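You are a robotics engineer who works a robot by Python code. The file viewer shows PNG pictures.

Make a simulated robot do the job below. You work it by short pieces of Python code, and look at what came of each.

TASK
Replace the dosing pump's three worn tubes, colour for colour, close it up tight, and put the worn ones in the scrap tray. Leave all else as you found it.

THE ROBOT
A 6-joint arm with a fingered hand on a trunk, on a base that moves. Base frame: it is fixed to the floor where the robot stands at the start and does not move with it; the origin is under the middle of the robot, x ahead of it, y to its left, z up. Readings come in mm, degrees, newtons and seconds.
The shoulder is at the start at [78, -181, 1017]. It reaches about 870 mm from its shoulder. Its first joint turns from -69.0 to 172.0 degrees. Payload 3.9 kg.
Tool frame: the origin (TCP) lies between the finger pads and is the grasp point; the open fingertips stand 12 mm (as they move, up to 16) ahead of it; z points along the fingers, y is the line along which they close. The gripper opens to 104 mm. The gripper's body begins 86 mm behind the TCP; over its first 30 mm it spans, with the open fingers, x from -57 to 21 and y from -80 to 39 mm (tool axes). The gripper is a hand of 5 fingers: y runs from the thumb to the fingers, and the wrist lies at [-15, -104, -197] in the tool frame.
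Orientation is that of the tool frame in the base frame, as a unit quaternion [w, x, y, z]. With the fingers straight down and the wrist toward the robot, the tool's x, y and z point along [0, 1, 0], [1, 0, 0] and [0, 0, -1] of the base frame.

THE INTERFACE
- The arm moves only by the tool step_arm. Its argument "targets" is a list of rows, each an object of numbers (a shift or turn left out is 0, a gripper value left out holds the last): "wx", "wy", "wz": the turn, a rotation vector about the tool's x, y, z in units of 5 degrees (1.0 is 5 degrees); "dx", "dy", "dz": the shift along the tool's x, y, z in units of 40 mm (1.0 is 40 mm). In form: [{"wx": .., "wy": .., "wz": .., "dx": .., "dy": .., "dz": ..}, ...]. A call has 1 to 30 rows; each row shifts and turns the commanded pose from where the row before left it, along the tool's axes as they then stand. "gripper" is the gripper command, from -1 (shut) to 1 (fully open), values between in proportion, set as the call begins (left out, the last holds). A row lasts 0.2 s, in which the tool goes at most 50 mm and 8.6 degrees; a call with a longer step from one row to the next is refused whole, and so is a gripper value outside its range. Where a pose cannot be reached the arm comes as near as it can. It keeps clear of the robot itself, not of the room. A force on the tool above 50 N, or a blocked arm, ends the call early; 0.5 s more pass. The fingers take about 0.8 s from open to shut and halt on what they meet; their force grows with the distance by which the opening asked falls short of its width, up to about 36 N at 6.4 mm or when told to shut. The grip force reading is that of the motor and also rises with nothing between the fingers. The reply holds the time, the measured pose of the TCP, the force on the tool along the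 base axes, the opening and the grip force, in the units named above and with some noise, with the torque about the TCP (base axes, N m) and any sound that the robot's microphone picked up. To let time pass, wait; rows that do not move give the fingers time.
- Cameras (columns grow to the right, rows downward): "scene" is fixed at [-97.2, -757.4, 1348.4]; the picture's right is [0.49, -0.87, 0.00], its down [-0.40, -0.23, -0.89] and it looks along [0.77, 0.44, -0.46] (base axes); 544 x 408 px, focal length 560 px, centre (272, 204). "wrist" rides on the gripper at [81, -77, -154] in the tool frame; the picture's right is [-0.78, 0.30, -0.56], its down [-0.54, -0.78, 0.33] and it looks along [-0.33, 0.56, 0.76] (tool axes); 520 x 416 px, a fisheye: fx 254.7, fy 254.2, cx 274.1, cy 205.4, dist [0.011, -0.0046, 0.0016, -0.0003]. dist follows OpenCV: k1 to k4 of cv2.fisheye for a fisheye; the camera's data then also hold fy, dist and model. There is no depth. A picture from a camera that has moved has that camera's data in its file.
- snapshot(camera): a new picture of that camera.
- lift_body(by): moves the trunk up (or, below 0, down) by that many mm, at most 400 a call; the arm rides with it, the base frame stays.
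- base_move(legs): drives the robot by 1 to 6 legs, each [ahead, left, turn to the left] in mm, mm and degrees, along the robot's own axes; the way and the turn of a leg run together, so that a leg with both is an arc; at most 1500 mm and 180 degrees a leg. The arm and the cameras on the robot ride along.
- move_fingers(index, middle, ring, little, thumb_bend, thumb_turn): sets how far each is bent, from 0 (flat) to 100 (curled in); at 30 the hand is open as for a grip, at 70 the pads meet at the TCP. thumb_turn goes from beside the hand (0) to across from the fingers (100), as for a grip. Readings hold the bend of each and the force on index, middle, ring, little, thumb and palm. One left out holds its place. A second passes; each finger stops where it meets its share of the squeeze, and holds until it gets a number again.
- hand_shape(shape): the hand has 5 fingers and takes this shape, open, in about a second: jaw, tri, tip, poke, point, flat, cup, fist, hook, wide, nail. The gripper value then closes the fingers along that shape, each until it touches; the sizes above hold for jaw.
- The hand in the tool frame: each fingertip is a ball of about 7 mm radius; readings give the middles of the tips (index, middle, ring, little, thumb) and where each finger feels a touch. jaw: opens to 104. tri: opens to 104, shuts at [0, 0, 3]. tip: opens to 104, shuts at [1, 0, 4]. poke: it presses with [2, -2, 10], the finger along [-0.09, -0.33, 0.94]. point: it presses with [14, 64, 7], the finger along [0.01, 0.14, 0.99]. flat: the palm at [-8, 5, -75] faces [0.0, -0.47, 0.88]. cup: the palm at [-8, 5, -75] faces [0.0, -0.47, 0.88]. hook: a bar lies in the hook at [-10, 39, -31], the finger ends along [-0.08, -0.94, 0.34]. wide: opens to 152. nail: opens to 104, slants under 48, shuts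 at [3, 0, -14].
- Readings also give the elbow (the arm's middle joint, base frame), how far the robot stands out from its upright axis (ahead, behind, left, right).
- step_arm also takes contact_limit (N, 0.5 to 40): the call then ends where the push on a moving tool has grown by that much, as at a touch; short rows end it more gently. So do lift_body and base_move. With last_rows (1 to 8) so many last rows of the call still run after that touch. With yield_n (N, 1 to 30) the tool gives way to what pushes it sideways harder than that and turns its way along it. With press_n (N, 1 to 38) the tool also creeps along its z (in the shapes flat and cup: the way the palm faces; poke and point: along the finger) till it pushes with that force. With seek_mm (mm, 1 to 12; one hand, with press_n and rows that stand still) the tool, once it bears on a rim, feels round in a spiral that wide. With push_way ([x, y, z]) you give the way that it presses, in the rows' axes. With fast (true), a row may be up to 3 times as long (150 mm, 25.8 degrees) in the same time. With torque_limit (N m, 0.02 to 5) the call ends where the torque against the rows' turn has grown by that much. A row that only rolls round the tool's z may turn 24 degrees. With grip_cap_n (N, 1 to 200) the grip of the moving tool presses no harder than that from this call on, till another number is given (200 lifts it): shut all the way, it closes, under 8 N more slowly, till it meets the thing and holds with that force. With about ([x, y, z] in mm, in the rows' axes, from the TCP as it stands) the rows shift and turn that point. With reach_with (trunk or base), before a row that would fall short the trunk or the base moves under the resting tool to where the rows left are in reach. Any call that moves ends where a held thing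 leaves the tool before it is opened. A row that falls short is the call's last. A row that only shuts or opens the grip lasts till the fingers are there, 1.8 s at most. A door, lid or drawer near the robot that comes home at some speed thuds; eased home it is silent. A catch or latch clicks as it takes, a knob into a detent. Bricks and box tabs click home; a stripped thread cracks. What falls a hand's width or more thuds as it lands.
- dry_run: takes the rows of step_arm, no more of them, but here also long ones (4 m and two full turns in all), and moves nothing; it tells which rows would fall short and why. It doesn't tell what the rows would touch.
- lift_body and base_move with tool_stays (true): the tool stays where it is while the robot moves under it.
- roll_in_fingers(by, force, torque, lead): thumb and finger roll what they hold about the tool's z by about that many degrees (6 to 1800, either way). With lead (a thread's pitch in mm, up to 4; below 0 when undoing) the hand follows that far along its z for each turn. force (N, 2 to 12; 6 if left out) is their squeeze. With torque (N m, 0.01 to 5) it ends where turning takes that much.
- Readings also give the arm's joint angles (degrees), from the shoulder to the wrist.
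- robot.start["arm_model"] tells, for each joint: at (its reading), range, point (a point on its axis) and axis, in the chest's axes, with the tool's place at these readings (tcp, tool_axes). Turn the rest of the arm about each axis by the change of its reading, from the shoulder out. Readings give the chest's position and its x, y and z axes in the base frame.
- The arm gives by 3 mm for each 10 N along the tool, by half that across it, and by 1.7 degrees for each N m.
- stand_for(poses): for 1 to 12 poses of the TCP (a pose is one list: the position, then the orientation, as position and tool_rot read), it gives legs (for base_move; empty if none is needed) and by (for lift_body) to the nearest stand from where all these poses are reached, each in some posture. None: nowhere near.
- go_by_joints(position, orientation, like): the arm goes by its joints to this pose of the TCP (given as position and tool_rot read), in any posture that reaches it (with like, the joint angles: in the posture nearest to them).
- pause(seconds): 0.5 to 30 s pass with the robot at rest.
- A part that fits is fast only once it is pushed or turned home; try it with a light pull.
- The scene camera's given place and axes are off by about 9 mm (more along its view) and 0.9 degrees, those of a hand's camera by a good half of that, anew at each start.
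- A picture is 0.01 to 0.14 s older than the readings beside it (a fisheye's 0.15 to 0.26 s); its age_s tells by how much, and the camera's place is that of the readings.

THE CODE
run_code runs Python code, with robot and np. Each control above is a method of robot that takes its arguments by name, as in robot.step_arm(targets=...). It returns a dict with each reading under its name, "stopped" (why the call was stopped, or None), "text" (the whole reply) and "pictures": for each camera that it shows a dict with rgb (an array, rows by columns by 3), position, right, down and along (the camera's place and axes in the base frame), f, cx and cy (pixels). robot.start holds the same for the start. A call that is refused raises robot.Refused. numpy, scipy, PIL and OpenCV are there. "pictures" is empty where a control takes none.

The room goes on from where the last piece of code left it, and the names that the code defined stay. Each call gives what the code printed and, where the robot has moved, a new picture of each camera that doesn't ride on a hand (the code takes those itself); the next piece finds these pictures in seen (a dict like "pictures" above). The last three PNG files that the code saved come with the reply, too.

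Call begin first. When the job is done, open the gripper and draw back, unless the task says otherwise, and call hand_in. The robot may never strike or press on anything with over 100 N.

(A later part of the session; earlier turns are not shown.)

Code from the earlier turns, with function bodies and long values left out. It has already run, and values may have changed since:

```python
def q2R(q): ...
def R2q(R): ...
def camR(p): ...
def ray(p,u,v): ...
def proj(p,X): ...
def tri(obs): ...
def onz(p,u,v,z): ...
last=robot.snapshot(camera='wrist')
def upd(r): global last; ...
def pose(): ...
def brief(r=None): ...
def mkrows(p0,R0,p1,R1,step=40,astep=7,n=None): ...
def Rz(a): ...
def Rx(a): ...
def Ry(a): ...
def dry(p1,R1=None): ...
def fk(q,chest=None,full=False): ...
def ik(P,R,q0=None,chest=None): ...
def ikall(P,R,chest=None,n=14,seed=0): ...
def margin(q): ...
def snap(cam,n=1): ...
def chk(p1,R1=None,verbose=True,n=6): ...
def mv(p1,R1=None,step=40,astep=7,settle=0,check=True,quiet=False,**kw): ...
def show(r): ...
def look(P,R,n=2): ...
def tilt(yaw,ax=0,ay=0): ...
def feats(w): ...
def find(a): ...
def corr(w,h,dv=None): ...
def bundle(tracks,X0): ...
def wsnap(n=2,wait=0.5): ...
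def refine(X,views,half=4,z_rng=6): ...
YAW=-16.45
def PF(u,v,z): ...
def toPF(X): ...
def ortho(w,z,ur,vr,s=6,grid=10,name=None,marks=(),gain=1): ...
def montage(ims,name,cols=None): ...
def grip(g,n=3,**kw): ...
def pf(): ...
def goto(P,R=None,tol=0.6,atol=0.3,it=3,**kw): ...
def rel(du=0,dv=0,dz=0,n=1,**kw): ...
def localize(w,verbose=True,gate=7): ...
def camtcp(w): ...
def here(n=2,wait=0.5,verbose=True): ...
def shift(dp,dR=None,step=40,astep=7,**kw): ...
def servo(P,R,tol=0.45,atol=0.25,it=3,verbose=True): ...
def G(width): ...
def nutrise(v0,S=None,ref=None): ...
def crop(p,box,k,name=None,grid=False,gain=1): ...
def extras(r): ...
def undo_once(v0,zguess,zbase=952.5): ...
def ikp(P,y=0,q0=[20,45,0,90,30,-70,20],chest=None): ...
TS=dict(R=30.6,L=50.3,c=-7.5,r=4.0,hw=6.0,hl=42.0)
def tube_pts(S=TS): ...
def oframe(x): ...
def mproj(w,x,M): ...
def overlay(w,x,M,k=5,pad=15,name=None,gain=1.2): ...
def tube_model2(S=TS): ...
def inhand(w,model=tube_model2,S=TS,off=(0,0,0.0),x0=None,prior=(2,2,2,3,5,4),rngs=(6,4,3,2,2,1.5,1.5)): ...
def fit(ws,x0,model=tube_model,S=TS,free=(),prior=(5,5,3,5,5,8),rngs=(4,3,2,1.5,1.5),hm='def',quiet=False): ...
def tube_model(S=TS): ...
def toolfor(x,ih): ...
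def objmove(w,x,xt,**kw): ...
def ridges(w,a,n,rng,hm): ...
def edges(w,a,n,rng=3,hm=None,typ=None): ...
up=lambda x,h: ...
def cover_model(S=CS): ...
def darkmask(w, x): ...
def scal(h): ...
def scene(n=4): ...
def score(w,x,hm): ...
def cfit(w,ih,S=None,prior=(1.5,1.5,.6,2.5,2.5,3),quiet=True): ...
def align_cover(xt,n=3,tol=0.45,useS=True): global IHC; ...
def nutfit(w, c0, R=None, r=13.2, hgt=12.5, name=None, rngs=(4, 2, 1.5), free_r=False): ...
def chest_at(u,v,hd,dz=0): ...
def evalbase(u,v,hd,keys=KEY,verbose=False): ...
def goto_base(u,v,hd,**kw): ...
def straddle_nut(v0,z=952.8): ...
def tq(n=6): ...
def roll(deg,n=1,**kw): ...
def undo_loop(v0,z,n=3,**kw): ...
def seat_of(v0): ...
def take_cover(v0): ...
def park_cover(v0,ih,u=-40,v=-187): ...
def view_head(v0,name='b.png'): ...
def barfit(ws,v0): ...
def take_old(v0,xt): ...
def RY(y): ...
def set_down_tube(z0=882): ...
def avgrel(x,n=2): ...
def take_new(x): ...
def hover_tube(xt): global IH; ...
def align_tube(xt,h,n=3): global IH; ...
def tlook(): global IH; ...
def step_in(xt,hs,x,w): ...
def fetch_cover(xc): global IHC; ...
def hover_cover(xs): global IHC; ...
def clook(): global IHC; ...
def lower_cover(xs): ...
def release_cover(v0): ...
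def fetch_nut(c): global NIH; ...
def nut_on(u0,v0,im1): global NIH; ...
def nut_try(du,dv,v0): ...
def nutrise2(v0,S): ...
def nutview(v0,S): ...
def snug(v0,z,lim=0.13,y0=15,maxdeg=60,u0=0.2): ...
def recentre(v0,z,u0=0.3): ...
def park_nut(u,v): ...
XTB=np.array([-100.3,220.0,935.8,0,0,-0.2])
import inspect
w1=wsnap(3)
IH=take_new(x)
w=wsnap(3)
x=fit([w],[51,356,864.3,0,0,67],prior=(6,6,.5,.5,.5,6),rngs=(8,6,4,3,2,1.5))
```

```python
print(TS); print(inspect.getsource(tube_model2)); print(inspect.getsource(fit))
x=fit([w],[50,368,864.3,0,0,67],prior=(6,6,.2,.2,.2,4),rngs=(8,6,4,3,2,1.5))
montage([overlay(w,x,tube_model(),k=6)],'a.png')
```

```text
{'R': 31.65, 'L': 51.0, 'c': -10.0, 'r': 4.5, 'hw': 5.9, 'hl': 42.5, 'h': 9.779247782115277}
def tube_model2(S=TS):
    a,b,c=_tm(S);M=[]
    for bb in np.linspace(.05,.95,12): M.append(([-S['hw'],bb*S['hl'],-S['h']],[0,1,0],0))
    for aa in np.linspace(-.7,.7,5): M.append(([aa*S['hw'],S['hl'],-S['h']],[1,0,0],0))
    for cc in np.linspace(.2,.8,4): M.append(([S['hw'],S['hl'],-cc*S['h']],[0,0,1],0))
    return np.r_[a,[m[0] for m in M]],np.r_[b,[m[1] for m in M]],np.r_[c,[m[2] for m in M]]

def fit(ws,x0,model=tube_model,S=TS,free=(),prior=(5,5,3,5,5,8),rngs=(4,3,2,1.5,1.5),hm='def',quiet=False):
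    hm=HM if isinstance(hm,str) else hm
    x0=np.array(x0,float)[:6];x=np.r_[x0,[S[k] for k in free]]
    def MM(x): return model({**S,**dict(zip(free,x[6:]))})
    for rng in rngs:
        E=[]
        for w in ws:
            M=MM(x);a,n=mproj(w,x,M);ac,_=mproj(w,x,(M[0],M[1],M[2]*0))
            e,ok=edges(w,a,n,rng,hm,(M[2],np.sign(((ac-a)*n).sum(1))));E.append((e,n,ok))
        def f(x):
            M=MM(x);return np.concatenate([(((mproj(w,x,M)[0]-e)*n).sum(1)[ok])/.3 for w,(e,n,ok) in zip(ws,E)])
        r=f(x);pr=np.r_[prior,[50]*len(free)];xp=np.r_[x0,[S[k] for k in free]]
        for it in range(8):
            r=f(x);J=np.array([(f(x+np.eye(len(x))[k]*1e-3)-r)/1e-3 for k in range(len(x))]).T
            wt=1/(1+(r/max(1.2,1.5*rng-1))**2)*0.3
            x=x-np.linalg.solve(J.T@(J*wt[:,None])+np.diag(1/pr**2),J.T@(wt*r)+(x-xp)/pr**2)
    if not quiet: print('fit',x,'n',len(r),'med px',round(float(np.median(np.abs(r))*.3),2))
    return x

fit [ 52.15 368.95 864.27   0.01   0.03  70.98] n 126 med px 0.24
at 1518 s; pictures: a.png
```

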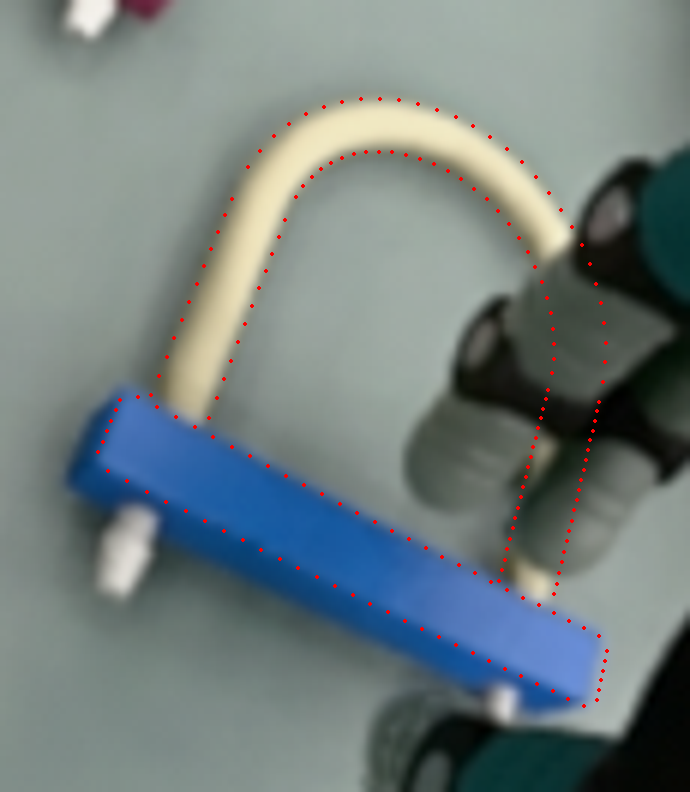

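```python
def straddle_bar(x):
    x=np.array(x,float); x[2]=864.3
    grip(G(22),2,grip_cap_n=11)
    w,x,d,R=avgrel(x,1)
    shift(Rz(YAW)@np.array([d[0],d[1],d[2]+18]),RY(x[5])@R.T,step=5,contact_limit=3); brief()
    w,x,d,R=avgrel(x,1); print('rel',d)
    shift(Rz(YAW)@np.array([d[0],d[1],0]),RY(x[5])@R.T)
    r=shift(np.array([0,0,d[2]-4]),step=1.5,contact_limit=2); brief()
    w,x,d,R=avgrel(x,1); print('rel',d,last['mean force'])
    if np.hypot(*d[:2])>.9:
        shift(Rz(YAW)@np.array([d[0],d[1],0.3])); w,x,d,R=avgrel(x,1); print('rel',d,last['mean force'])
    return w,x,d
w,x,d=straddle_bar(x)
print(last['fingertips'],last['bend'])
ims=[crop(w,(170,130,370,310),3,gain=1.2)]
def st(tag=''):
    w=wsnap(2); print(tag,'t',last['time'],'z',last['position'][2],'w',last['gripper_width'],last['finger forces'],last['bend'],[last['fingertips'][i] for i in (0,1,4)],last.get('mean force'),last.get('touch'))
    ims.append(crop(w,(170,130,370,310),3,gain=1.2)); return w
grip(-1,1,grip_cap_n=7); grip(-1,3); w=st('gripped')
ih,xx=inhand(w,off=(0,0,d[2]),prior=(2,2,.5,3,5,4))
shift(np.array([0,0,4.]),step=2); w=st('lift4'); ih,xx=inhand(w,x0=ih,prior=(2,2,1,3,5,4))
upd(robot.pause(seconds=2)); w=st('wait'); ih,xx=inhand(w,x0=ih,prior=(2,2,1,3,5,4))
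upd(robot.pause(seconds=3)); w=st('wait'); ih,xx=inhand(w,x0=ih,prior=(2,2,1,3,5,4))
montage(ims,'a.png',cols=3)
```

```text
t 1520.1 pos [747.4, -56.3, 884.3] F [-0.1, 0.7, -0.1] T [0.0, -0.02, 0.0] w 22.1 ff [0.1, 0.1, 0.0, 0.0, 0.0, 0.0] stop None
rel [  0.48   1.   -19.84]
  >> ["stopped in row 16: the force on the tool changed by as much as was asked; the commanded pose now lies on the row's line, as far along as the tool got"]
t 1524.6 pos [748.8, -54.0, 862.2] F [-0.5, 0.6, 0.2] T [-0.01, -0.02, -0.01] w 22.5 ff [0.2, 0.0, 0.0, 0.0, 0.0, 0.0] stop stopped in row 16: the force on the tool changed by as much as was asked; the commanded pose now lies on the row's line, as far along as the tool got
rel [-0.18 -0.39  1.14] [-0.31, -0.33, 0.41]
[[7.8, 17.7, 4.2], [-9.4, 18.2, 4.7], [-25.1, -7.4, -55.1], [-36.1, -8.1, -61.7], [-0.4, -18.8, 3.5]] [61.0, 62.0, 95.0, 96.0, 61.0, 100.0]
gripped t 1528.2 z 862.0 w 8.5 [4.2, 2.9, 0.1, 0.0, 6.7, 0.1] [68.0, 68.0, 100.0, 100.0, 65.0, 100.0] [[9.3, 9.0, 3.4], [-9.3, 9.6, 3.5], [-0.2, -13.8, 3.3]] [-0.1, 0.12, 0.25] [[9.8, 4.5, 5.0], [-8.8, 3.8, 4.1], None, None, [0.4, -8.4, 2.9]]
fit [ 51.08 367.3  862.37   0.44  -0.03  72.44] n 110 med px 0.24
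in hand: offset [-2.5  -0.11  0.89] rot [ 0.19 -0.44  1.36]
lift4 t 1529.6 z 865.8 w 8.5 [3.8, 3.0, 0.0, 0.0, 6.7, 0.1] [68.0, 68.0, 100.0, 100.0, 65.0, 100.0] [[9.3, 9.0, 3.4], [-9.3, 9.6, 3.5], [-0.2, -13.8, 3.3]] [0.29, -0.05, -0.49] [[9.2, 3.5, 4.0], [-8.9, 4.4, 3.7], None, None, [0.4, -7.3, 2.4]]
fit [ 53.15 368.67 867.06  -0.29   0.51  72.57] n 111 med px 0.26
in hand: offset [-2.44 -0.12  1.2 ] rot [-0.11  0.54  1.58]
wait t 1532.1 z 865.8 w 8.5 [3.8, 3.0, 0.0, 0.1, 6.8, 0.0] [68.0, 68.0, 100.0, 100.0, 65.0, 100.0] [[9.3, 9.0, 3.4], [-9.3, 9.6, 3.5], [-0.2, -13.8, 3.3]] [0.05, 0.01, -0.64] [[9.0, 3.5, 4.0], [-9.1, 3.6, 3.6], None, None, [0.4, -8.4, 2.5]]
fit [ 53.11 368.66 867.14  -0.2    0.48  72.54] n 110 med px 0.25
in hand: offset [-2.47 -0.09  1.17] rot [-0.06  0.48  1.54]
wait t 1535.6 z 865.8 w 7.7 [4.1, 2.9, 0.1, 0.0, 7.0, 0.0] [68.0, 67.0, 100.0, 100.0, 65.0, 100.0] [[9.3, 9.0, 3.4], [-9.3, 9.6, 3.5], [-0.2, -13.8, 3.3]] [0.02, -0.58, -0.42] [[9.0, 3.5, 3.8], [-9.2, 5.2, 3.6], None, None, [-0.4, -8.7, 3.1]]
fit [ 52.81 369.3  866.74   0.09   2.1   73.03] n 111 med px 0.26
in hand: offset [-2.04  0.35  0.77] rot [1.04 1.55 2.04]
at 1536 s; pictures: scene, a.png
```

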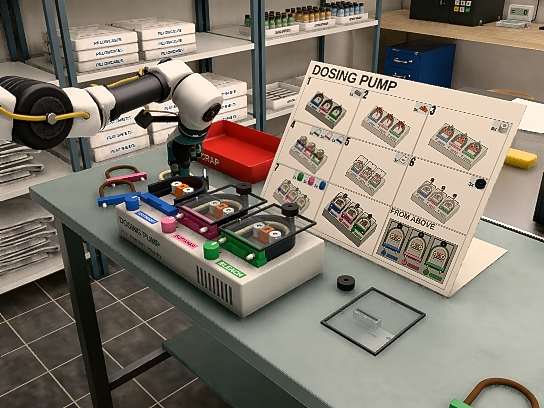

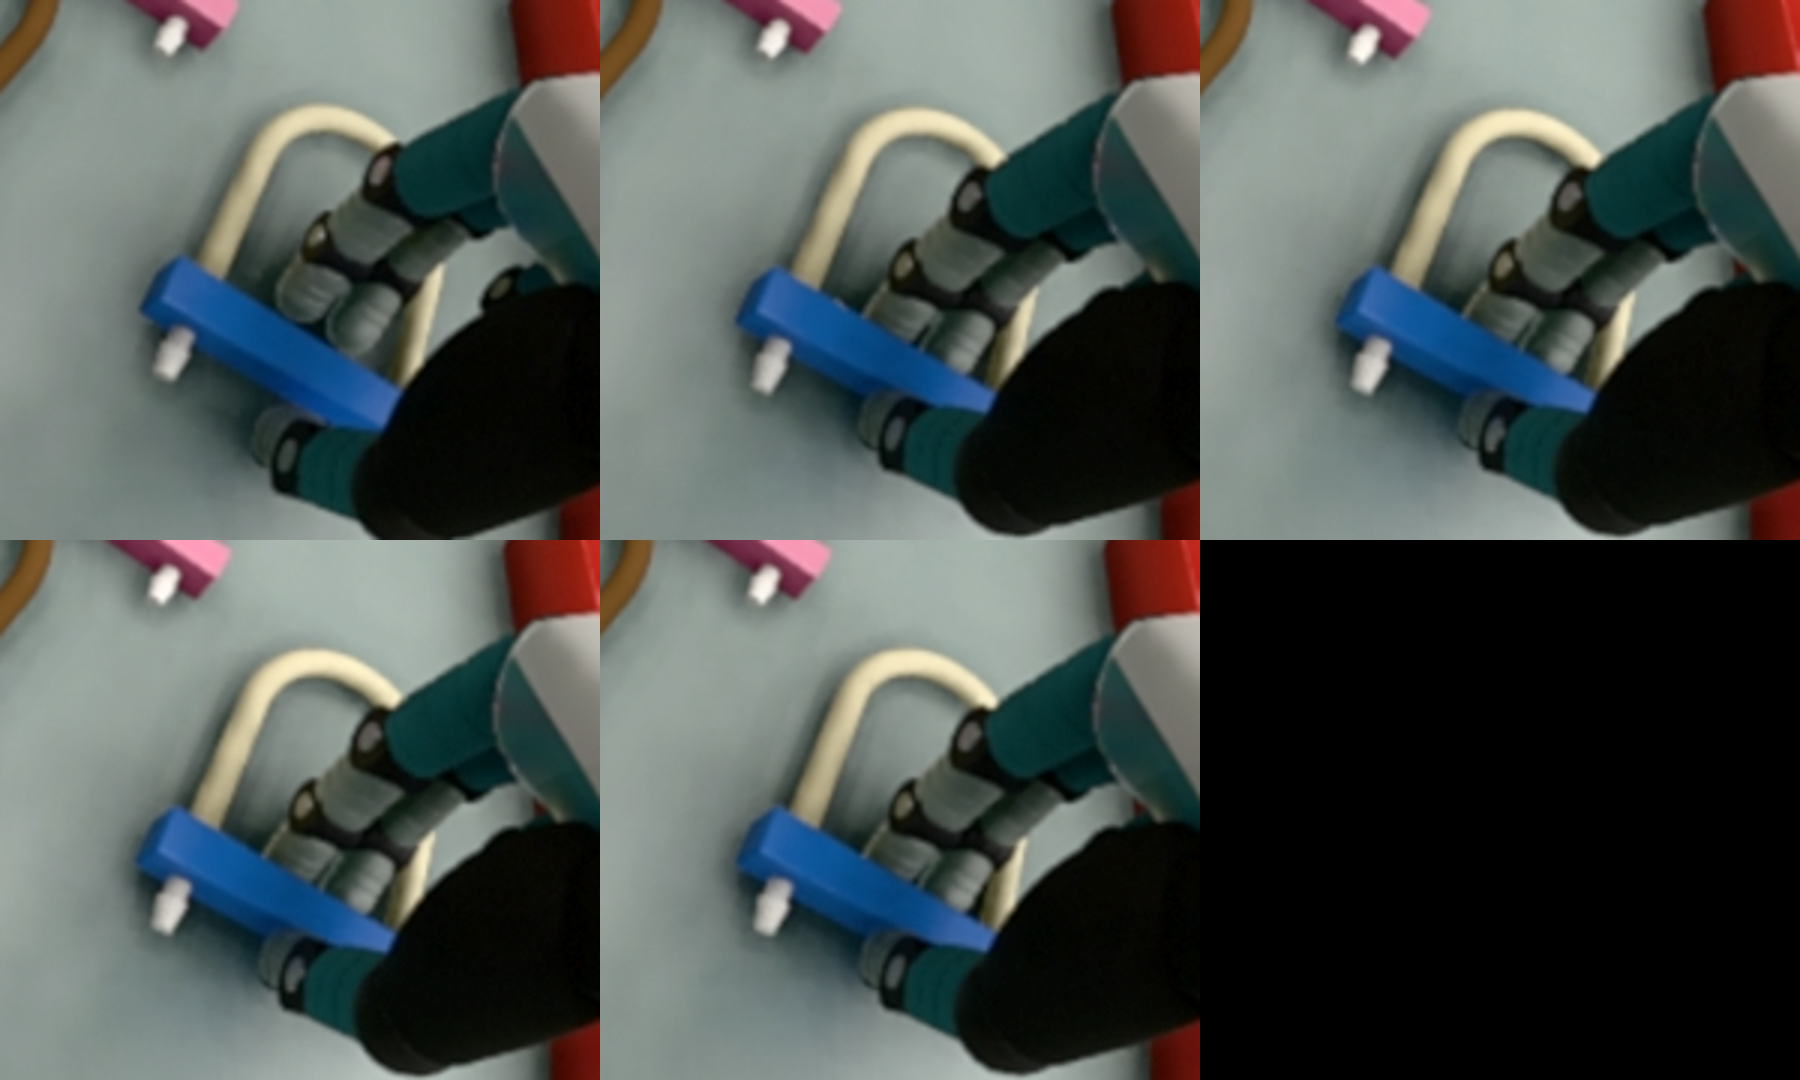

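```python
ims=[]
shift(np.array([0,0,9.]),step=2); w=st('lift13'); ih,xx=inhand(w,x0=ih,prior=(2,2,1,3,5,4))
for i in range(5):
    upd(robot.pause(seconds=3)); w=st('wait'); 
    if last['gripper_width']<4: break
    ih,xx=inhand(w,x0=ih,prior=(2,2,1,3,5,4))
montage(ims,'a.png',cols=3)
```

```text
lift13 t 1537.6 z 874.7 w 9.3 [4.3, 3.4, 0.0, 0.1, 7.5, 0.0] [68.0, 68.0, 100.0, 100.0, 65.0, 100.0] [[9.3, 9.0, 3.4], [-7.8, 9.8, 4.2], [-0.5, -13.3, 1.6]] [-0.01, -0.6, -0.45] [[8.5, 4.6, 3.6], [-9.4, 5.4, 3.0], None, None, [2.0, -8.0, 2.5]]
fit [ 51.21 368.86 875.61  -1.94   0.88  71.82] n 112 med px 0.25
in hand: offset [-1.95  0.89  0.78] rot [-1.08  1.75  0.82]
wait t 1541.1 z 874.6 w 9.3 [4.1, 3.4, 0.0, 0.0, 7.6, 0.0] [68.0, 68.0, 100.0, 100.0, 65.0, 100.0] [[9.3, 9.0, 3.4], [-7.8, 9.8, 4.2], [-0.5, -13.3, 1.6]] [0.31, -0.17, -0.11] [[8.9, 4.2, 4.8], [-9.3, 5.1, 2.9], None, None, [1.3, -8.8, 2.5]]
fit [ 50.9  369.02 875.68  -2.08   0.89  71.88] n 112 med px 0.28
in hand: offset [-1.9   0.89  0.84] rot [-1.18  1.85  0.89]
wait t 1544.6 z 874.6 w 9.3 [4.2, 3.1, 0.0, 0.1, 7.1, 0.0] [68.0, 68.0, 100.0, 100.0, 65.0, 100.0] [[9.3, 9.0, 3.4], [-7.8, 9.8, 4.2], [0.8, -14.1, 1.7]] [-0.1, -0.28, -0.01] [[8.2, 5.4, 4.2], [-8.5, 3.9, 3.2], None, None, [1.1, -7.5, 2.2]]
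fit [ 49.96 368.63 877.13  -3.06   0.39  70.17] n 110 med px 0.26
in hand: offset [-2.59  1.65  2.28] rot [-2.2   2.   -0.82]
wait t 1548.2 z 874.6 w 9.3 [3.8, 3.4, 0.0, 0.0, 7.3, 0.0] [68.0, 68.0, 100.0, 100.0, 65.0, 100.0] [[9.3, 9.0, 3.4], [-7.8, 9.8, 4.2], [0.6, -13.0, 2.3]] [0.02, -0.28, 0.11] [[9.7, 4.0, 3.4], [-9.7, 5.1, 3.3], None, None, [-0.2, -8.1, 3.0]]
fit [ 49.9  368.14 878.11  -2.94   1.    71.36] n 112 med px 0.25
in hand: offset [-3.07  1.55  3.26] rot [-1.78  2.4   0.37]
wait t 1551.7 z 874.6 w 8.8 [4.1, 3.3, 0.1, 0.1, 7.4, 0.0] [68.0, 68.0, 100.0, 100.0, 65.0, 100.0] [[9.3, 9.0, 3.4], [-7.8, 9.8, 4.2], [1.2, -12.8, 3.4]] [0.09, 0.39, 0.05] [[9.5, 4.0, 3.5], [-7.2, 4.7, 4.2], None, None, [0.7, -8.3, 2.6]]
fit [ 49.35 367.91 878.75  -2.89   0.81  70.64] n 110 med px 0.26
in hand: offset [-3.47  1.99  3.91] rot [-1.84  2.23 -0.36]
wait t 1555.2 z 874.6 w 8.8 [4.1, 3.1, 0.0, 0.0, 7.3, 0.0] [68.0, 68.0, 100.0, 100.0, 65.0, 100.0] [[9.3, 9.0, 3.4], [-7.8, 9.8, 4.2], [1.2, -12.8, 3.4]] [-0.06, 0.22, -0.41] [[9.3, 4.6, 4.5], [-8.3, 5.3, 3.3], None, None, [1.8, -8.2, 2.6]]
fit [ 49.19 367.69 879.12  -2.73   1.05  70.63] n 109 med px 0.26
in hand: offset [-3.72  2.07  4.28] rot [-1.58  2.32 -0.36]
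at 1555 s; pictures: scene, a.png
```

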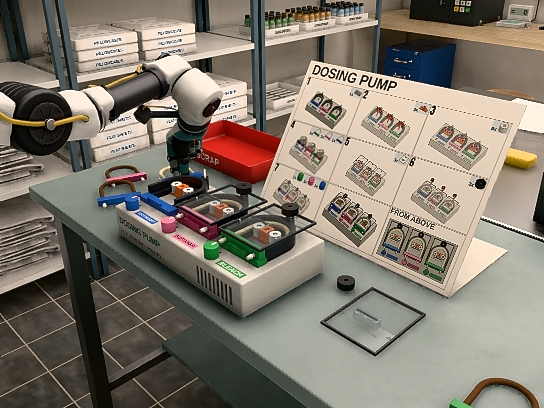

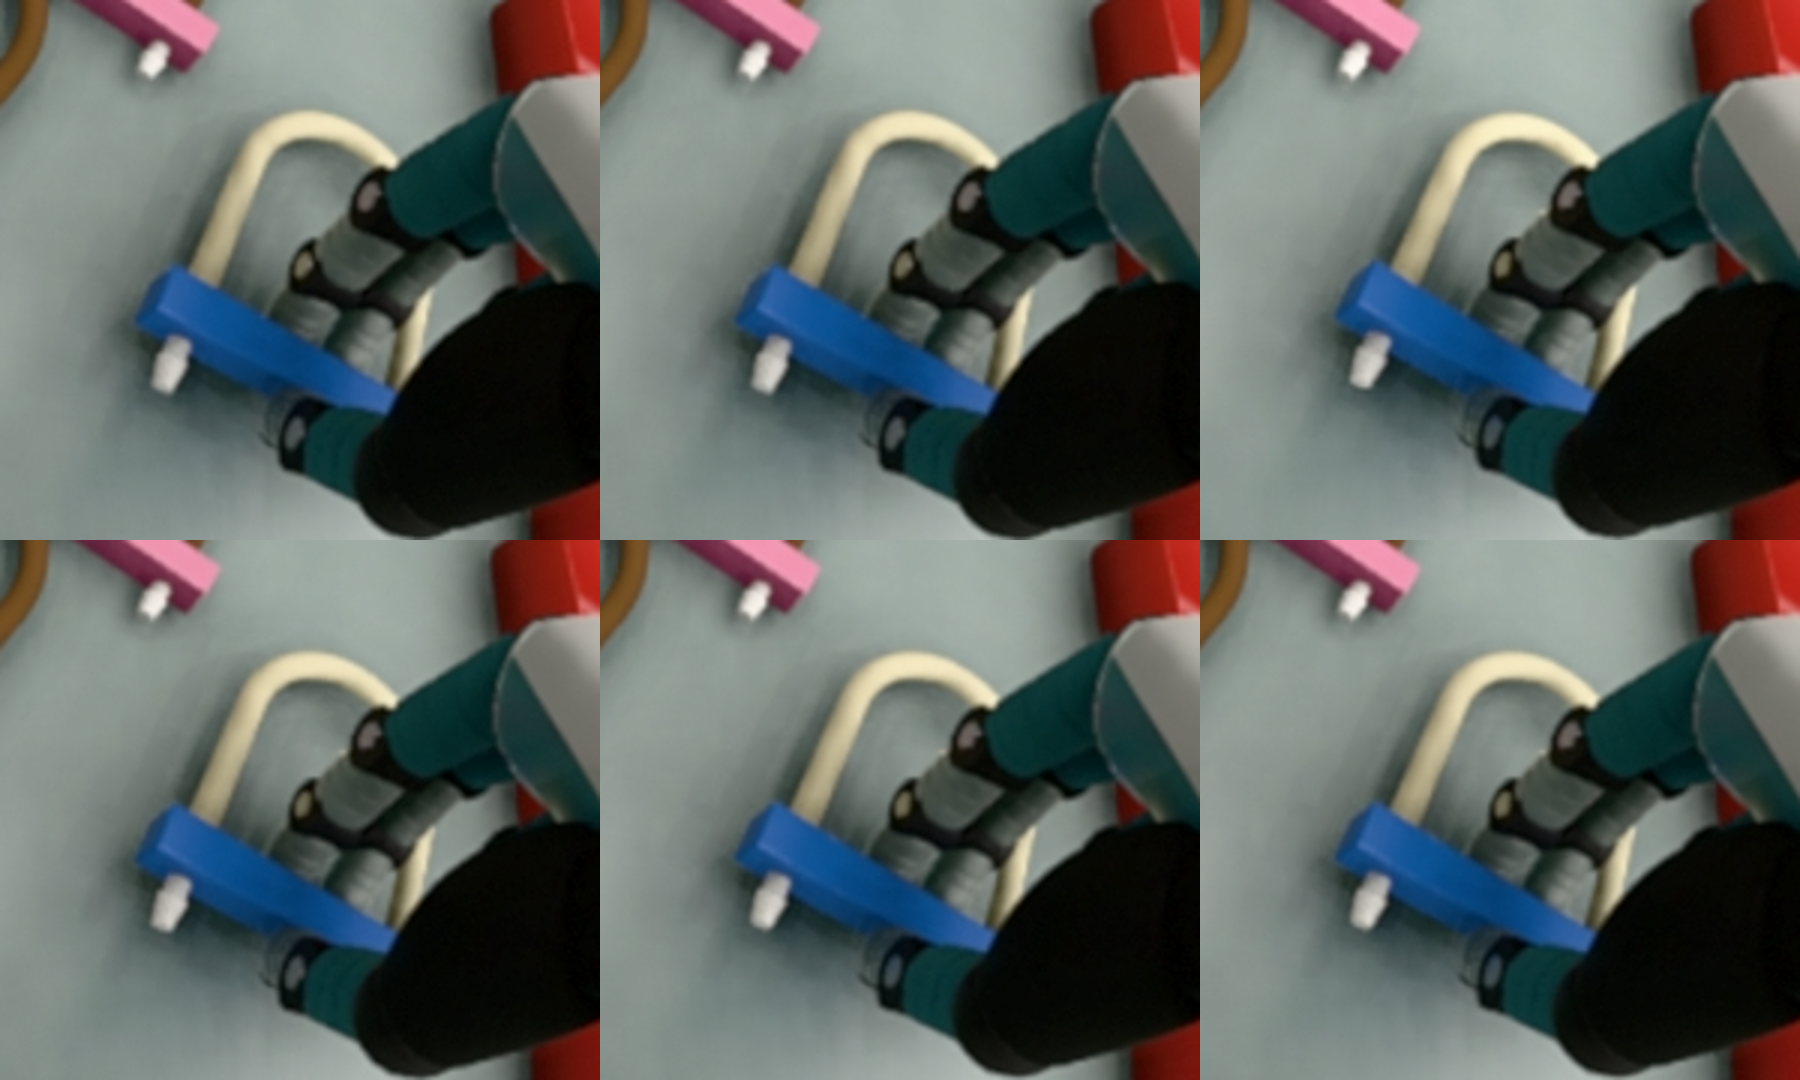

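```python
ims=[]
def ihl(tag):
    w=st(tag)
    assert last['gripper_width']>5
    return inhand(w,off=(-2.3,.5,1.0),prior=(1.5,1.5,.3,3,5,4))
ih,xx=ihl('a')
for k in range(2):
    shift(np.array([0,0,15.]),step=6); shift(np.array([0,0,-15.]),step=6)
    ih,xx=ihl('updown')
shift(Rz(YAW)@np.array([0,10.,0]),Rz(-10),step=6,astep=3); ih,xx=ihl('turn')
shift(Rz(YAW)@np.array([0,-10.,0]),Rz(10),step=6,astep=3); ih,xx=ihl('turn')
montage(ims,'a.png',cols=3)
```

```text
a t 1555.7 z 874.6 w 7.7 [3.4, 3.7, 0.1, 0.0, 7.2, 0.0] [66.0, 68.0, 100.0, 100.0, 65.0, 100.0] [[8.2, 10.4, 4.6], [-7.8, 9.8, 4.2], [0.4, -12.5, 2.2]] [-0.37, 0.19, -0.26] [[9.0, 6.2, 4.0], [-8.7, 5.4, 3.1], None, None, [-0.7, -8.8, 3.1]]
fit [ 51.2  368.9  875.96  -2.99   1.12  71.8 ] n 113 med px 0.25
in hand: offset [-1.93  0.56  1.12] rot [-1.74  2.51  0.82]
updown t 1558.1 z 874.7 w 7.8 [4.0, 3.2, 0.0, 0.1, 7.2, 0.0] [66.0, 68.0, 100.0, 100.0, 66.0, 100.0] [[8.0, 10.6, 5.2], [-7.8, 9.8, 4.2], [1.2, -13.1, 2.8]] [-0.2, 0.15, 0.35] [[7.8, 4.1, 5.6], [-7.5, 5.2, 3.3], None, None, [0.3, -8.8, 3.0]]
fit [ 50.72 369.26 876.04  -3.89   0.13  69.99] n 106 med px 0.29
in hand: offset [-2.08  1.29  1.08] rot [-2.97  2.26 -0.99]
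updown t 1560.5 z 875.4 w 7.0 [3.8, 2.8, 0.0, 0.1, 6.6, 0.0] [66.0, 67.0, 100.0, 100.0, 66.0, 100.0] [[8.0, 10.6, 5.2], [-7.8, 9.8, 4.2], [1.2, -13.1, 2.8]] [0.1, 0.31, -0.36] [[7.5, 4.7, 3.7], [-8.2, 5.4, 4.3], None, None, [1.1, -7.9, 3.5]]
fit [ 50.78 370.15 875.63  -3.26   2.68  71.04] n 113 med px 0.27
in hand: offset [-1.86  1.04  1.01] rot [-1.12  3.7   0.01]
turn t 1562.3 z 874.8 w 6.7 [3.8, 3.4, 0.1, 0.1, 7.2, 0.0] [67.0, 67.0, 100.0, 100.0, 66.0, 100.0] [[8.9, 8.7, 5.1], [-9.0, 10.4, 4.2], [0.1, -13.4, 3.6]] [0.18, -0.14, -0.27] [[8.8, 4.3, 3.9], [-9.1, 5.3, 4.5], None, None, [0.4, -8.2, 2.5]]
fit [ 50.25 379.1  875.75  -2.67   2.87  63.3 ] n 110 med px 0.28
in hand: offset [-1.89  0.84  0.99] rot [-0.77  3.88  2.14]
turn t 1563.9 z 876.1 w 6.7 [3.9, 3.6, 0.0, 0.1, 7.4, 0.0] [67.0, 68.0, 100.0, 100.0, 66.0, 100.0] [[8.9, 9.6, 5.4], [-8.2, 9.8, 4.2], [1.0, -12.6, 3.3]] [0.33, -0.23, -0.41] [[8.9, 5.8, 5.0], [-8.0, 5.0, 4.2], None, None, [1.3, -8.7, 3.7]]
fit [ 51.04 369.15 877.19  -3.2    1.79  71.67] n 113 med px 0.23
in hand: offset [-2.12  1.47  1.  ] rot [-1.31  3.15  0.82]
at 1564 s; pictures: scene, a.png
```

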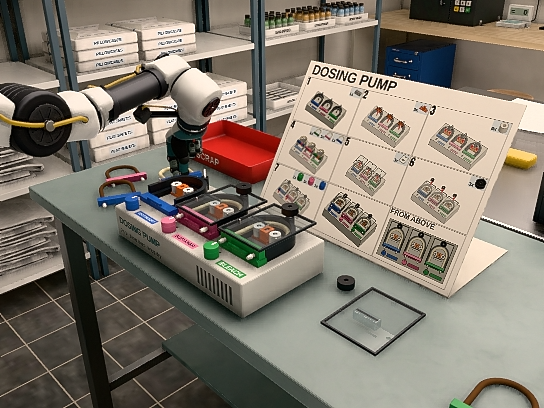

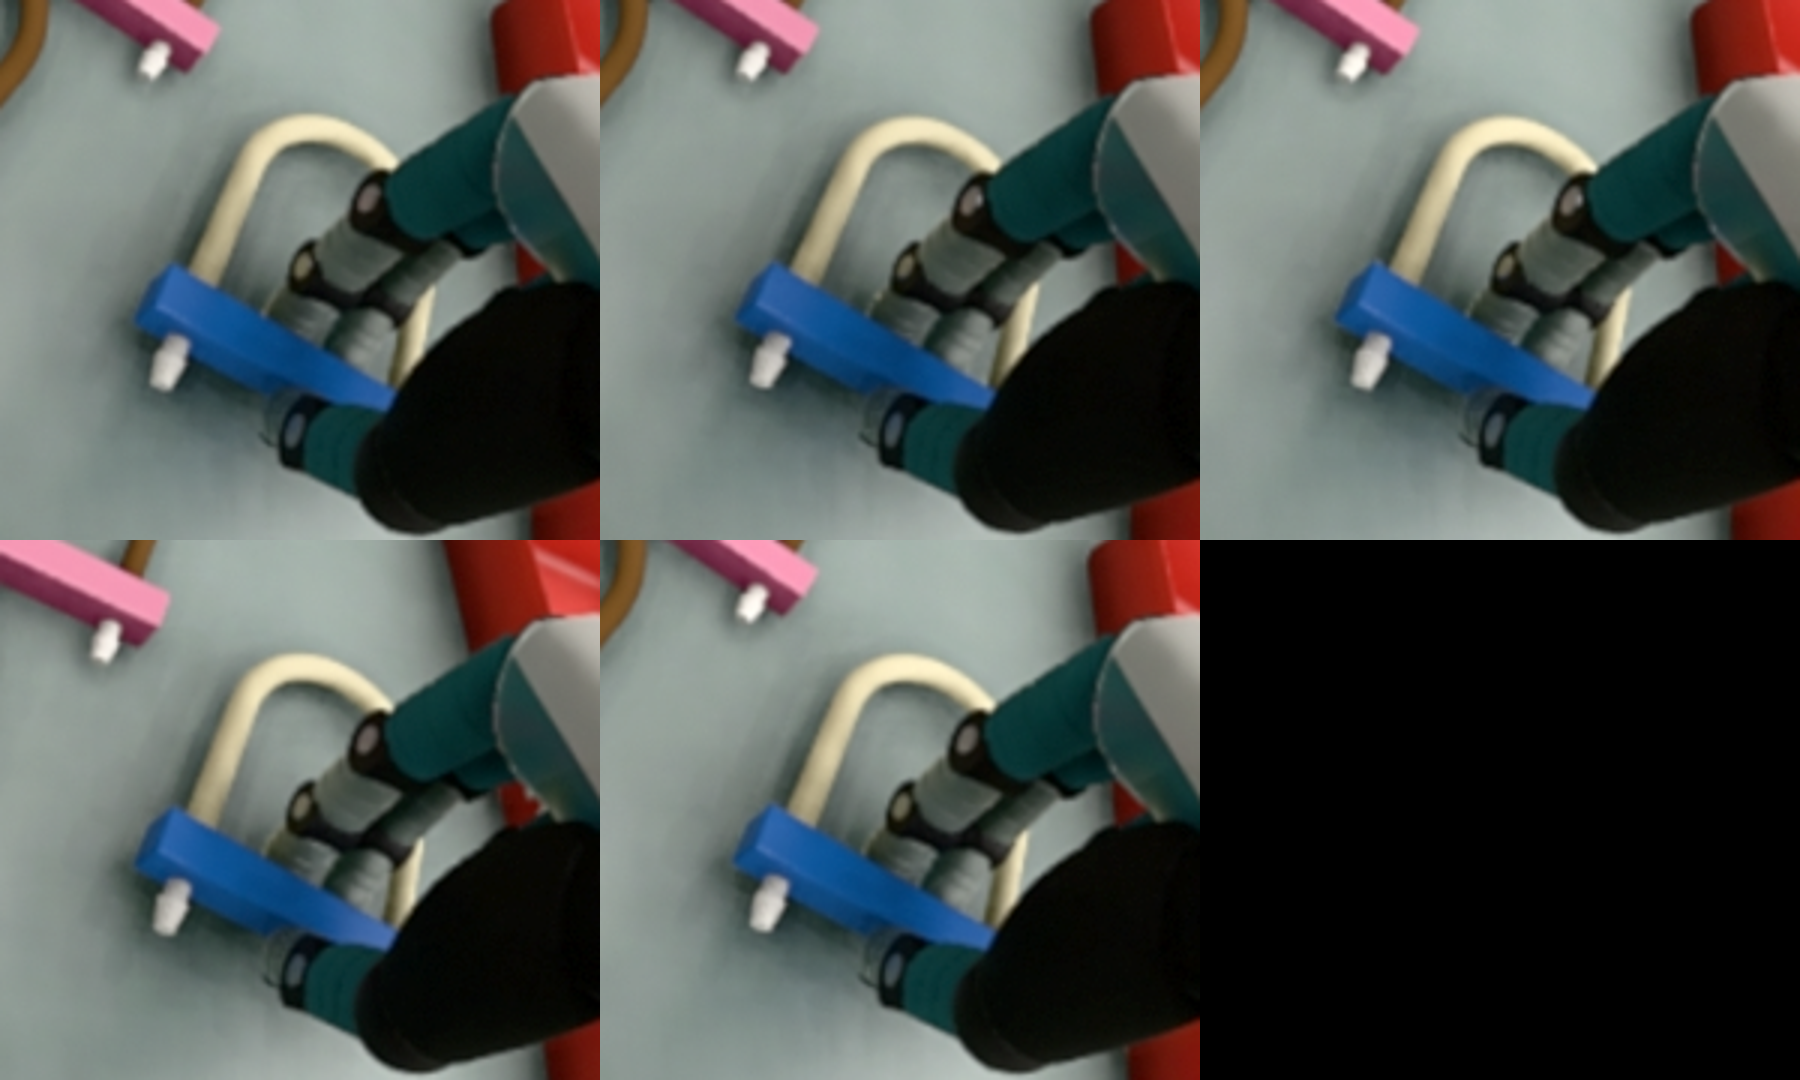

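```python
ims=[]
def ihq(tag=''):
    w=wsnap(2); T=last['touch']
    print(tag,'t',last['time'],'w',last['gripper_width'],last['finger forces'],'touch z',[None if T[i] is None else T[i][2] for i in (0,1,4)])
    ims.append(crop(w,(170,130,370,310),3,gain=1.2))
    assert last['finger forces'][4]>2
    return inhand(w,off=(-2.0,1.0,1.0),prior=(1.5,1.5,.3,3,8,4))
for k in range(6):
    shift(np.array([0,0,12.]),step=5); shift(Rz(YAW)@np.array([10,10.,0]),Rz(-8),step=6,astep=3); shift(Rz(YAW)@np.array([-10,-10.,0]),Rz(8),step=6,astep=3); shift(np.array([0,0,-12.]),step=5)
    ih,xx=ihq()
montage(ims,'a.png',cols=3)
```

```text
t 1568.4 w 6.7 [3.9, 3.5, 0.0, 0.0, 7.5, 0.0] touch z [4.3, 4.2, 2.9]
fit [ 50.82 367.17 876.64  -3.3    1.84  71.94] n 111 med px 0.26
in hand: offset [-2.04  1.45  0.99] rot [-1.48  3.21  0.79]
 t 1573.0 w 7.3 [4.0, 3.2, 0.0, 0.0, 7.1, 0.0] touch z [3.4, 3.7, 3.4]
fit [ 51.   368.59 876.94  -3.49   1.38  70.22] n 111 med px 0.27
in hand: offset [-2.01  1.02  1.02] rot [-1.96  3.09 -0.64]
 t 1577.7 w 7.6 [3.4, 3.2, 0.1, 0.0, 6.6, 0.0] touch z [3.8, 3.0, 3.5]
fit [ 51.79 368.92 877.61  -4.26   3.12  72.48] n 112 med px 0.27
in hand: offset [-2.1   0.7   1.02] rot [-1.42  4.69  1.49]
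 t 1582.2 w 9.2 [4.2, 2.9, 0.0, 0.0, 7.0, 0.1] touch z [3.7, 3.7, 3.3]
fit [ 51.83 367.26 875.64  -2.1    2.92  72.79] n 110 med px 0.33
in hand: offset [-2.63  0.49  1.02] rot [-0.06  3.18  1.97]
 t 1587.2 w 9.7 [3.8, 3.3, 0.1, 0.0, 7.0, 0.1] touch z [3.7, 3.5, 2.9]
fit [ 50.94 368.6  876.51  -2.36  -0.46  70.2 ] n 110 med px 0.25
in hand: offset [-2.66  1.15  1.02] rot [-1.95  1.06 -0.91]
 t 1591.8 w 9.2 [3.6, 2.7, 0.1, 0.0, 6.3, 0.1] touch z [3.6, 2.4, 4.0]
fit [ 49.91 367.08 877.33  -2.33   3.98  71.9 ] n 114 med px 0.46
in hand: offset [-3.84  1.68  0.96] rot [0.35 4.32 1.03]
at 1592 s; pictures: scene, a.png
```

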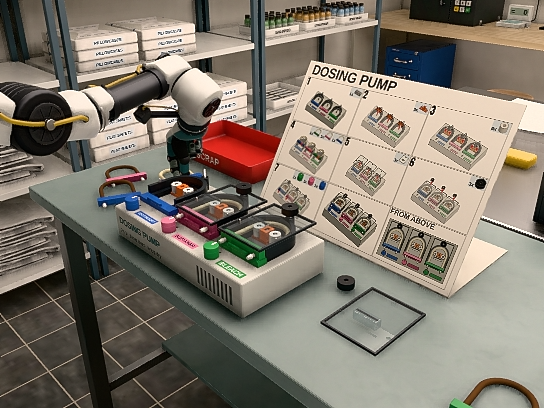

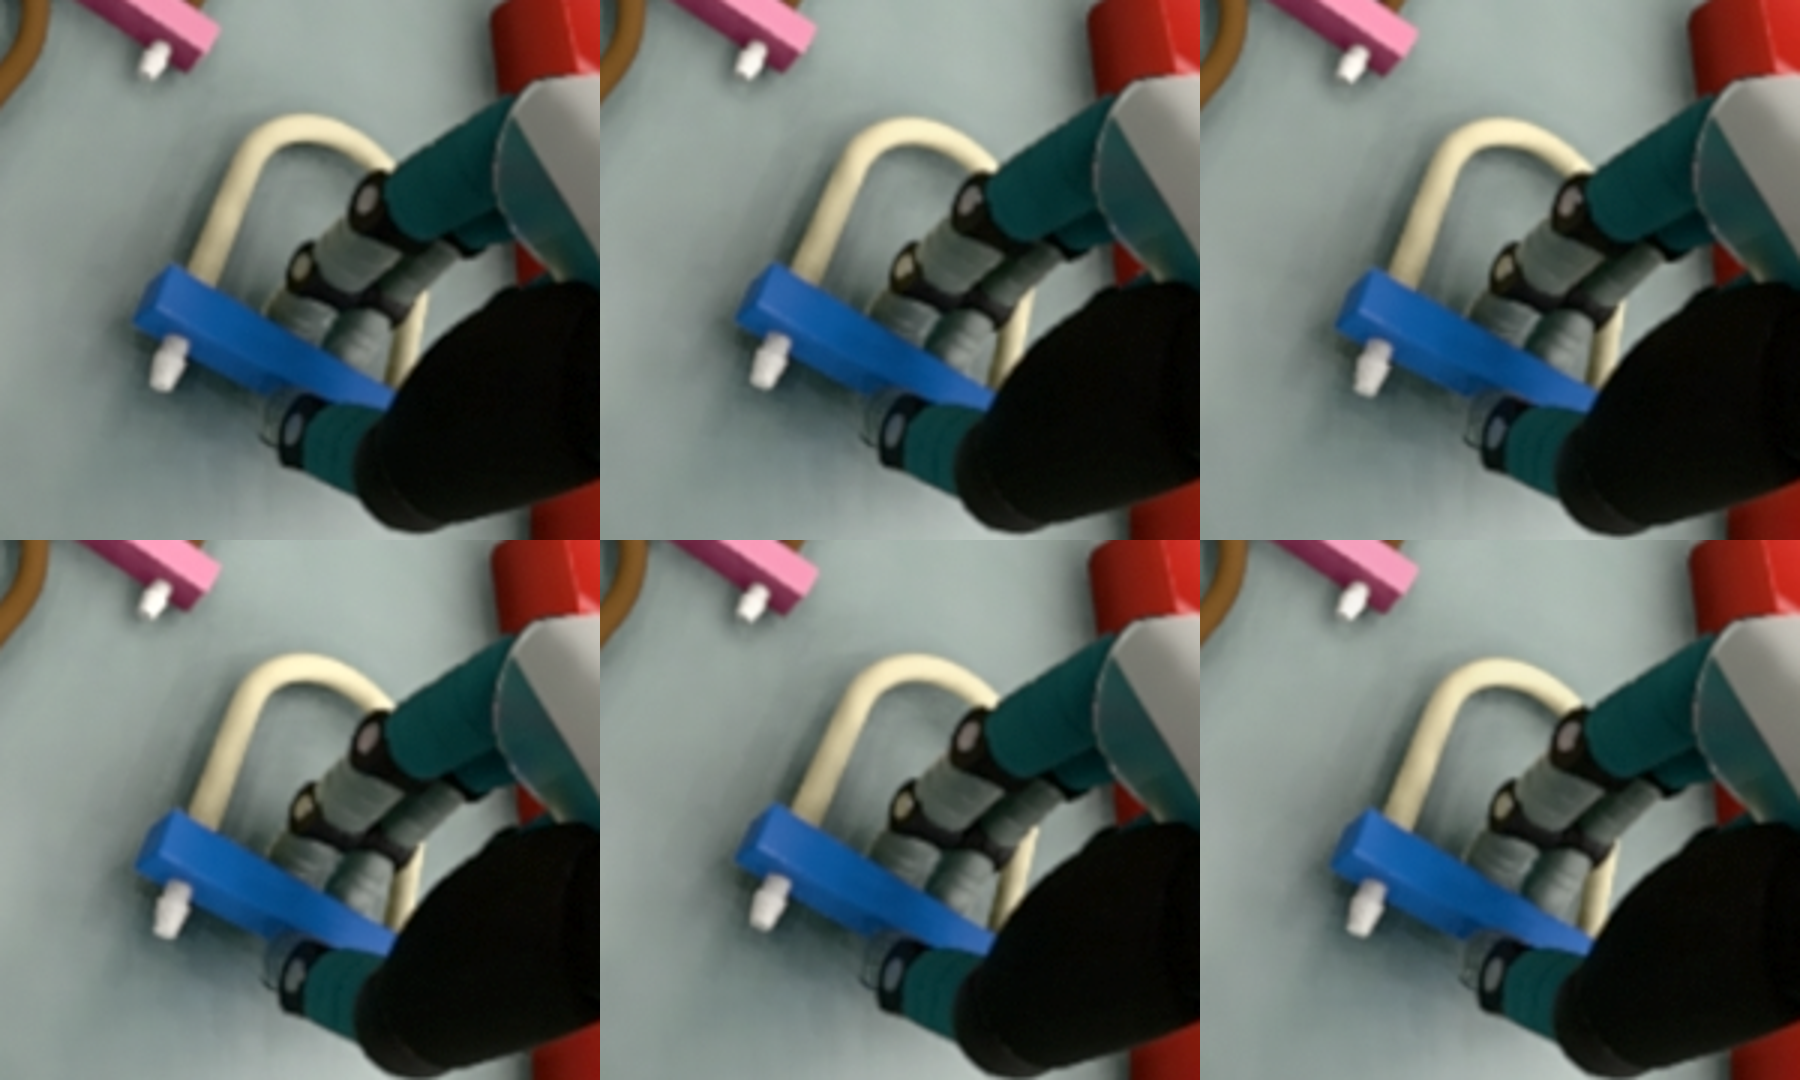

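```python
r=shift(np.array([0,0,-17.]),step=1.5,contact_limit=2); brief()
grip(G(22),3); shift(np.array([0,0,25.]),step=6)
w=wsnap(2); x=fit([w],[50,367.5,864.3,0,0,71],prior=(4,4,.2,.2,.2,4),rngs=(6,4,3,2,1.5))
w,x,d=straddle_bar(x)
assert abs(d[2])<3 and np.hypot(*d[:2])<1.5
ims=[]
grip(-1,1,grip_cap_n=7); grip(-1,4); ih,xx=ihq('grip')
shift(np.array([0,0,12.]),step=2); ih,xx=ihq('lift')
shift(np.array([0,0,20.]),step=5); IH,xx=ihq('lift')
montage(ims,'a.png')
```

```text
>> ["stopped in row 10: the force on the tool changed by as much as was asked; the commanded pose now lies on the row's line, as far along as the tool got"]
t 1594.3 pos [749.5, -54.1, 864.6] F [-0.3, -0.3, 0.2] T [0.0, -0.02, -0.02] w 9.7 ff [3.8, 3.1, 0.1, 0.0, 6.8, 0.1] stop stopped in row 10: the force on the tool changed by as much as was asked; the commanded pose now lies on the row's line, as far along as the tool got
fit [ 51.18 366.92 864.28   0.07   0.02  72.98] n 108 med px 0.22
t 1600.0 pos [747.3, -56.5, 883.2] F [-0.5, 0.4, -1.2] T [0.03, 0.01, 0.0] w 23.2 ff [0.0, 0.0, 0.0, 0.0, 0.0, 0.1] stop None
rel [ -0.83  -0.35 -19.5 ]
  >> ["stopped in row 16: the force on the tool changed by as much as was asked; the commanded pose now lies on the row's line, as far along as the tool got"]
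t 1604.6 pos [746.6, -55.7, 862.7] F [-0.3, -0.6, 1.1] T [0.03, 0.0, 0.02] w 23.2 ff [0.1, 0.1, 0.1, 0.1, 0.5, 0.0] stop stopped in row 16: the force on the tool changed by as much as was asked; the commanded pose now lies on the row's line, as far along as the tool got
rel [-0.85 -0.02  1.98] [-0.24, 0.09, 1.2]
grip t 1608.2 w 10.1 [3.7, 2.7, 0.0, 0.0, 6.0, 0.1] touch z [4.4, 3.7, 2.7]
fit [ 51.66 367.95 863.3    0.04  -0.35  73.73] n 112 med px 0.25
in hand: offset [0.01 0.04 1.03] rot [ 0.41 -0.09  0.65]
lift t 1610.2 w 10.1 [3.0, 3.2, 0.0, 0.0, 6.0, 0.0] touch z [4.5, 2.6, 2.6]
fit [ 51.61 367.31 875.11  -2.43  -0.47  73.37] n 114 med px 0.26
in hand: offset [0.01 0.99 1.05] rot [-1.68  1.15  0.3 ]
lift t 1611.8 w 10.1 [3.0, 3.1, 0.1, 0.0, 6.1, 0.0] touch z [3.5, 2.2, 3.1]
fit [ 49.64 368.29 895.29  -2.21  -0.78  73.23] n 114 med px 0.23
in hand: offset [-0.14  0.99  1.03] rot [-1.51  0.82  0.25]
at 1612 s; pictures: scene, a.png
```

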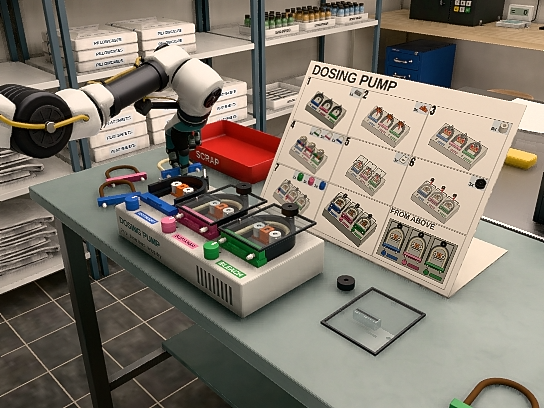

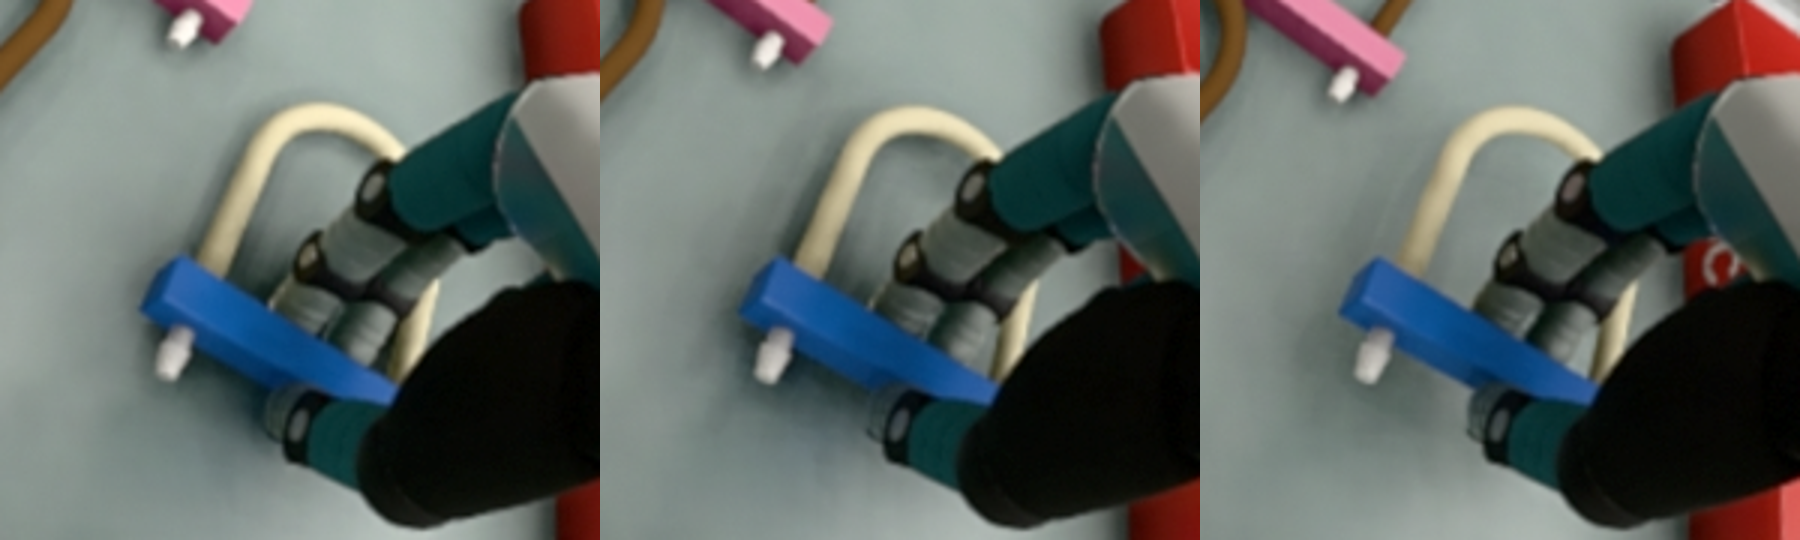

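```python
ims=[]
def ok(r):
    assert not r['stopped'], r['stopped']
def ihq(tag='',off=(0,.5,1.0)):
    w=wsnap(2); T=last['touch']
    print(tag,'t',last['time'],'w',last['gripper_width'],last['finger forces'],'touch z',[None if T[i] is None else T[i][2] for i in (0,1,4)])
    ims.append(crop(w,(170,130,370,310),3,gain=1.2))
    assert last['finger forces'][4]>2
    return inhand(w,off=off,prior=(1.5,1.5,.3,3,8,4))
ok(mv(PF(35,358,940),RY(66),step=8,astep=3,quiet=True)); IH,xx=ihq()
ok(mv(PF(10,340,985),RY(55),step=8,astep=3,quiet=True)); IH,xx=ihq()
assert abs(xx[4])<6
ok(mv(PF(-80,230,988),RY(15),step=12,astep=3.5,quiet=True)); IH,xx=ihq()
print(XTB)
w,x=hover_tube(XTB)
montage(ims,'b.png'); print(x,last['gripper_width'],last['finger forces'])
```

```text
t 1614.1 w 9.5 [2.9, 2.6, 0.0, 0.0, 5.4, 0.1] touch z [4.2, 3.1, 2.8]
fit [ 34.82 357.32 941.21  -2.47  -1.33  66.9 ] n 108 med px 0.47
in hand: offset [-0.26  0.88  1.08] rot [-2.82 -0.1   0.56]
 t 1617.1 w 9.5 [2.8, 2.6, 0.0, 0.1, 5.5, 0.0] touch z [3.8, 3.1, 3.2]
fit [ 11.53 339.1  986.55  -2.21  -2.18  55.29] n 92 med px 0.6
in hand: offset [0.28 0.97 0.95] rot [-3.14 -0.81  0.4 ]
 t 1620.4 w 9.5 [2.8, 2.8, 0.0, 0.1, 5.5, 0.1] touch z [4.5, 2.9, 3.3]
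fit [-80.02 231.73 991.82  -1.8    0.4   16.84] n 114 med px 0.29
in hand: offset [ 0.98 -0.44  0.98] rot [-1.71  0.8   1.82]
[-100.3  220.   935.8    0.     0.    -0.2]
seen [-99.21 220.82 983.77] [ 1.47 -0.96 -2.09] read [-99.98 220.31 985.2 ] meanF [0.01, -0.06, 0.03]
fit [-98.14 221.59 984.83  -1.21   0.35  -0.59] n 105 med px 0.28
in hand: offset [1.05 0.83 1.02] rot [-2.7   1.29  1.5 ]
fit [-100.47  219.12  955.18    0.68    0.24    0.39] n 101 med px 0.26
in hand: offset [0.95 1.05 0.97] rot [-1.8   1.49  1.93]
fit [-99.97 220.31 954.17   0.38   0.37  -0.23] n 96 med px 0.26
in hand: offset [0.97 1.02 0.98] rot [-1.77  1.2   1.89]
[-99.97 220.31 954.17   0.38   0.37  -0.23] 9.2 [2.9, 2.4, 0.0, 0.1, 5.4, 0.0]
at 1625 s; pictures: scene, a.png, b.png
```

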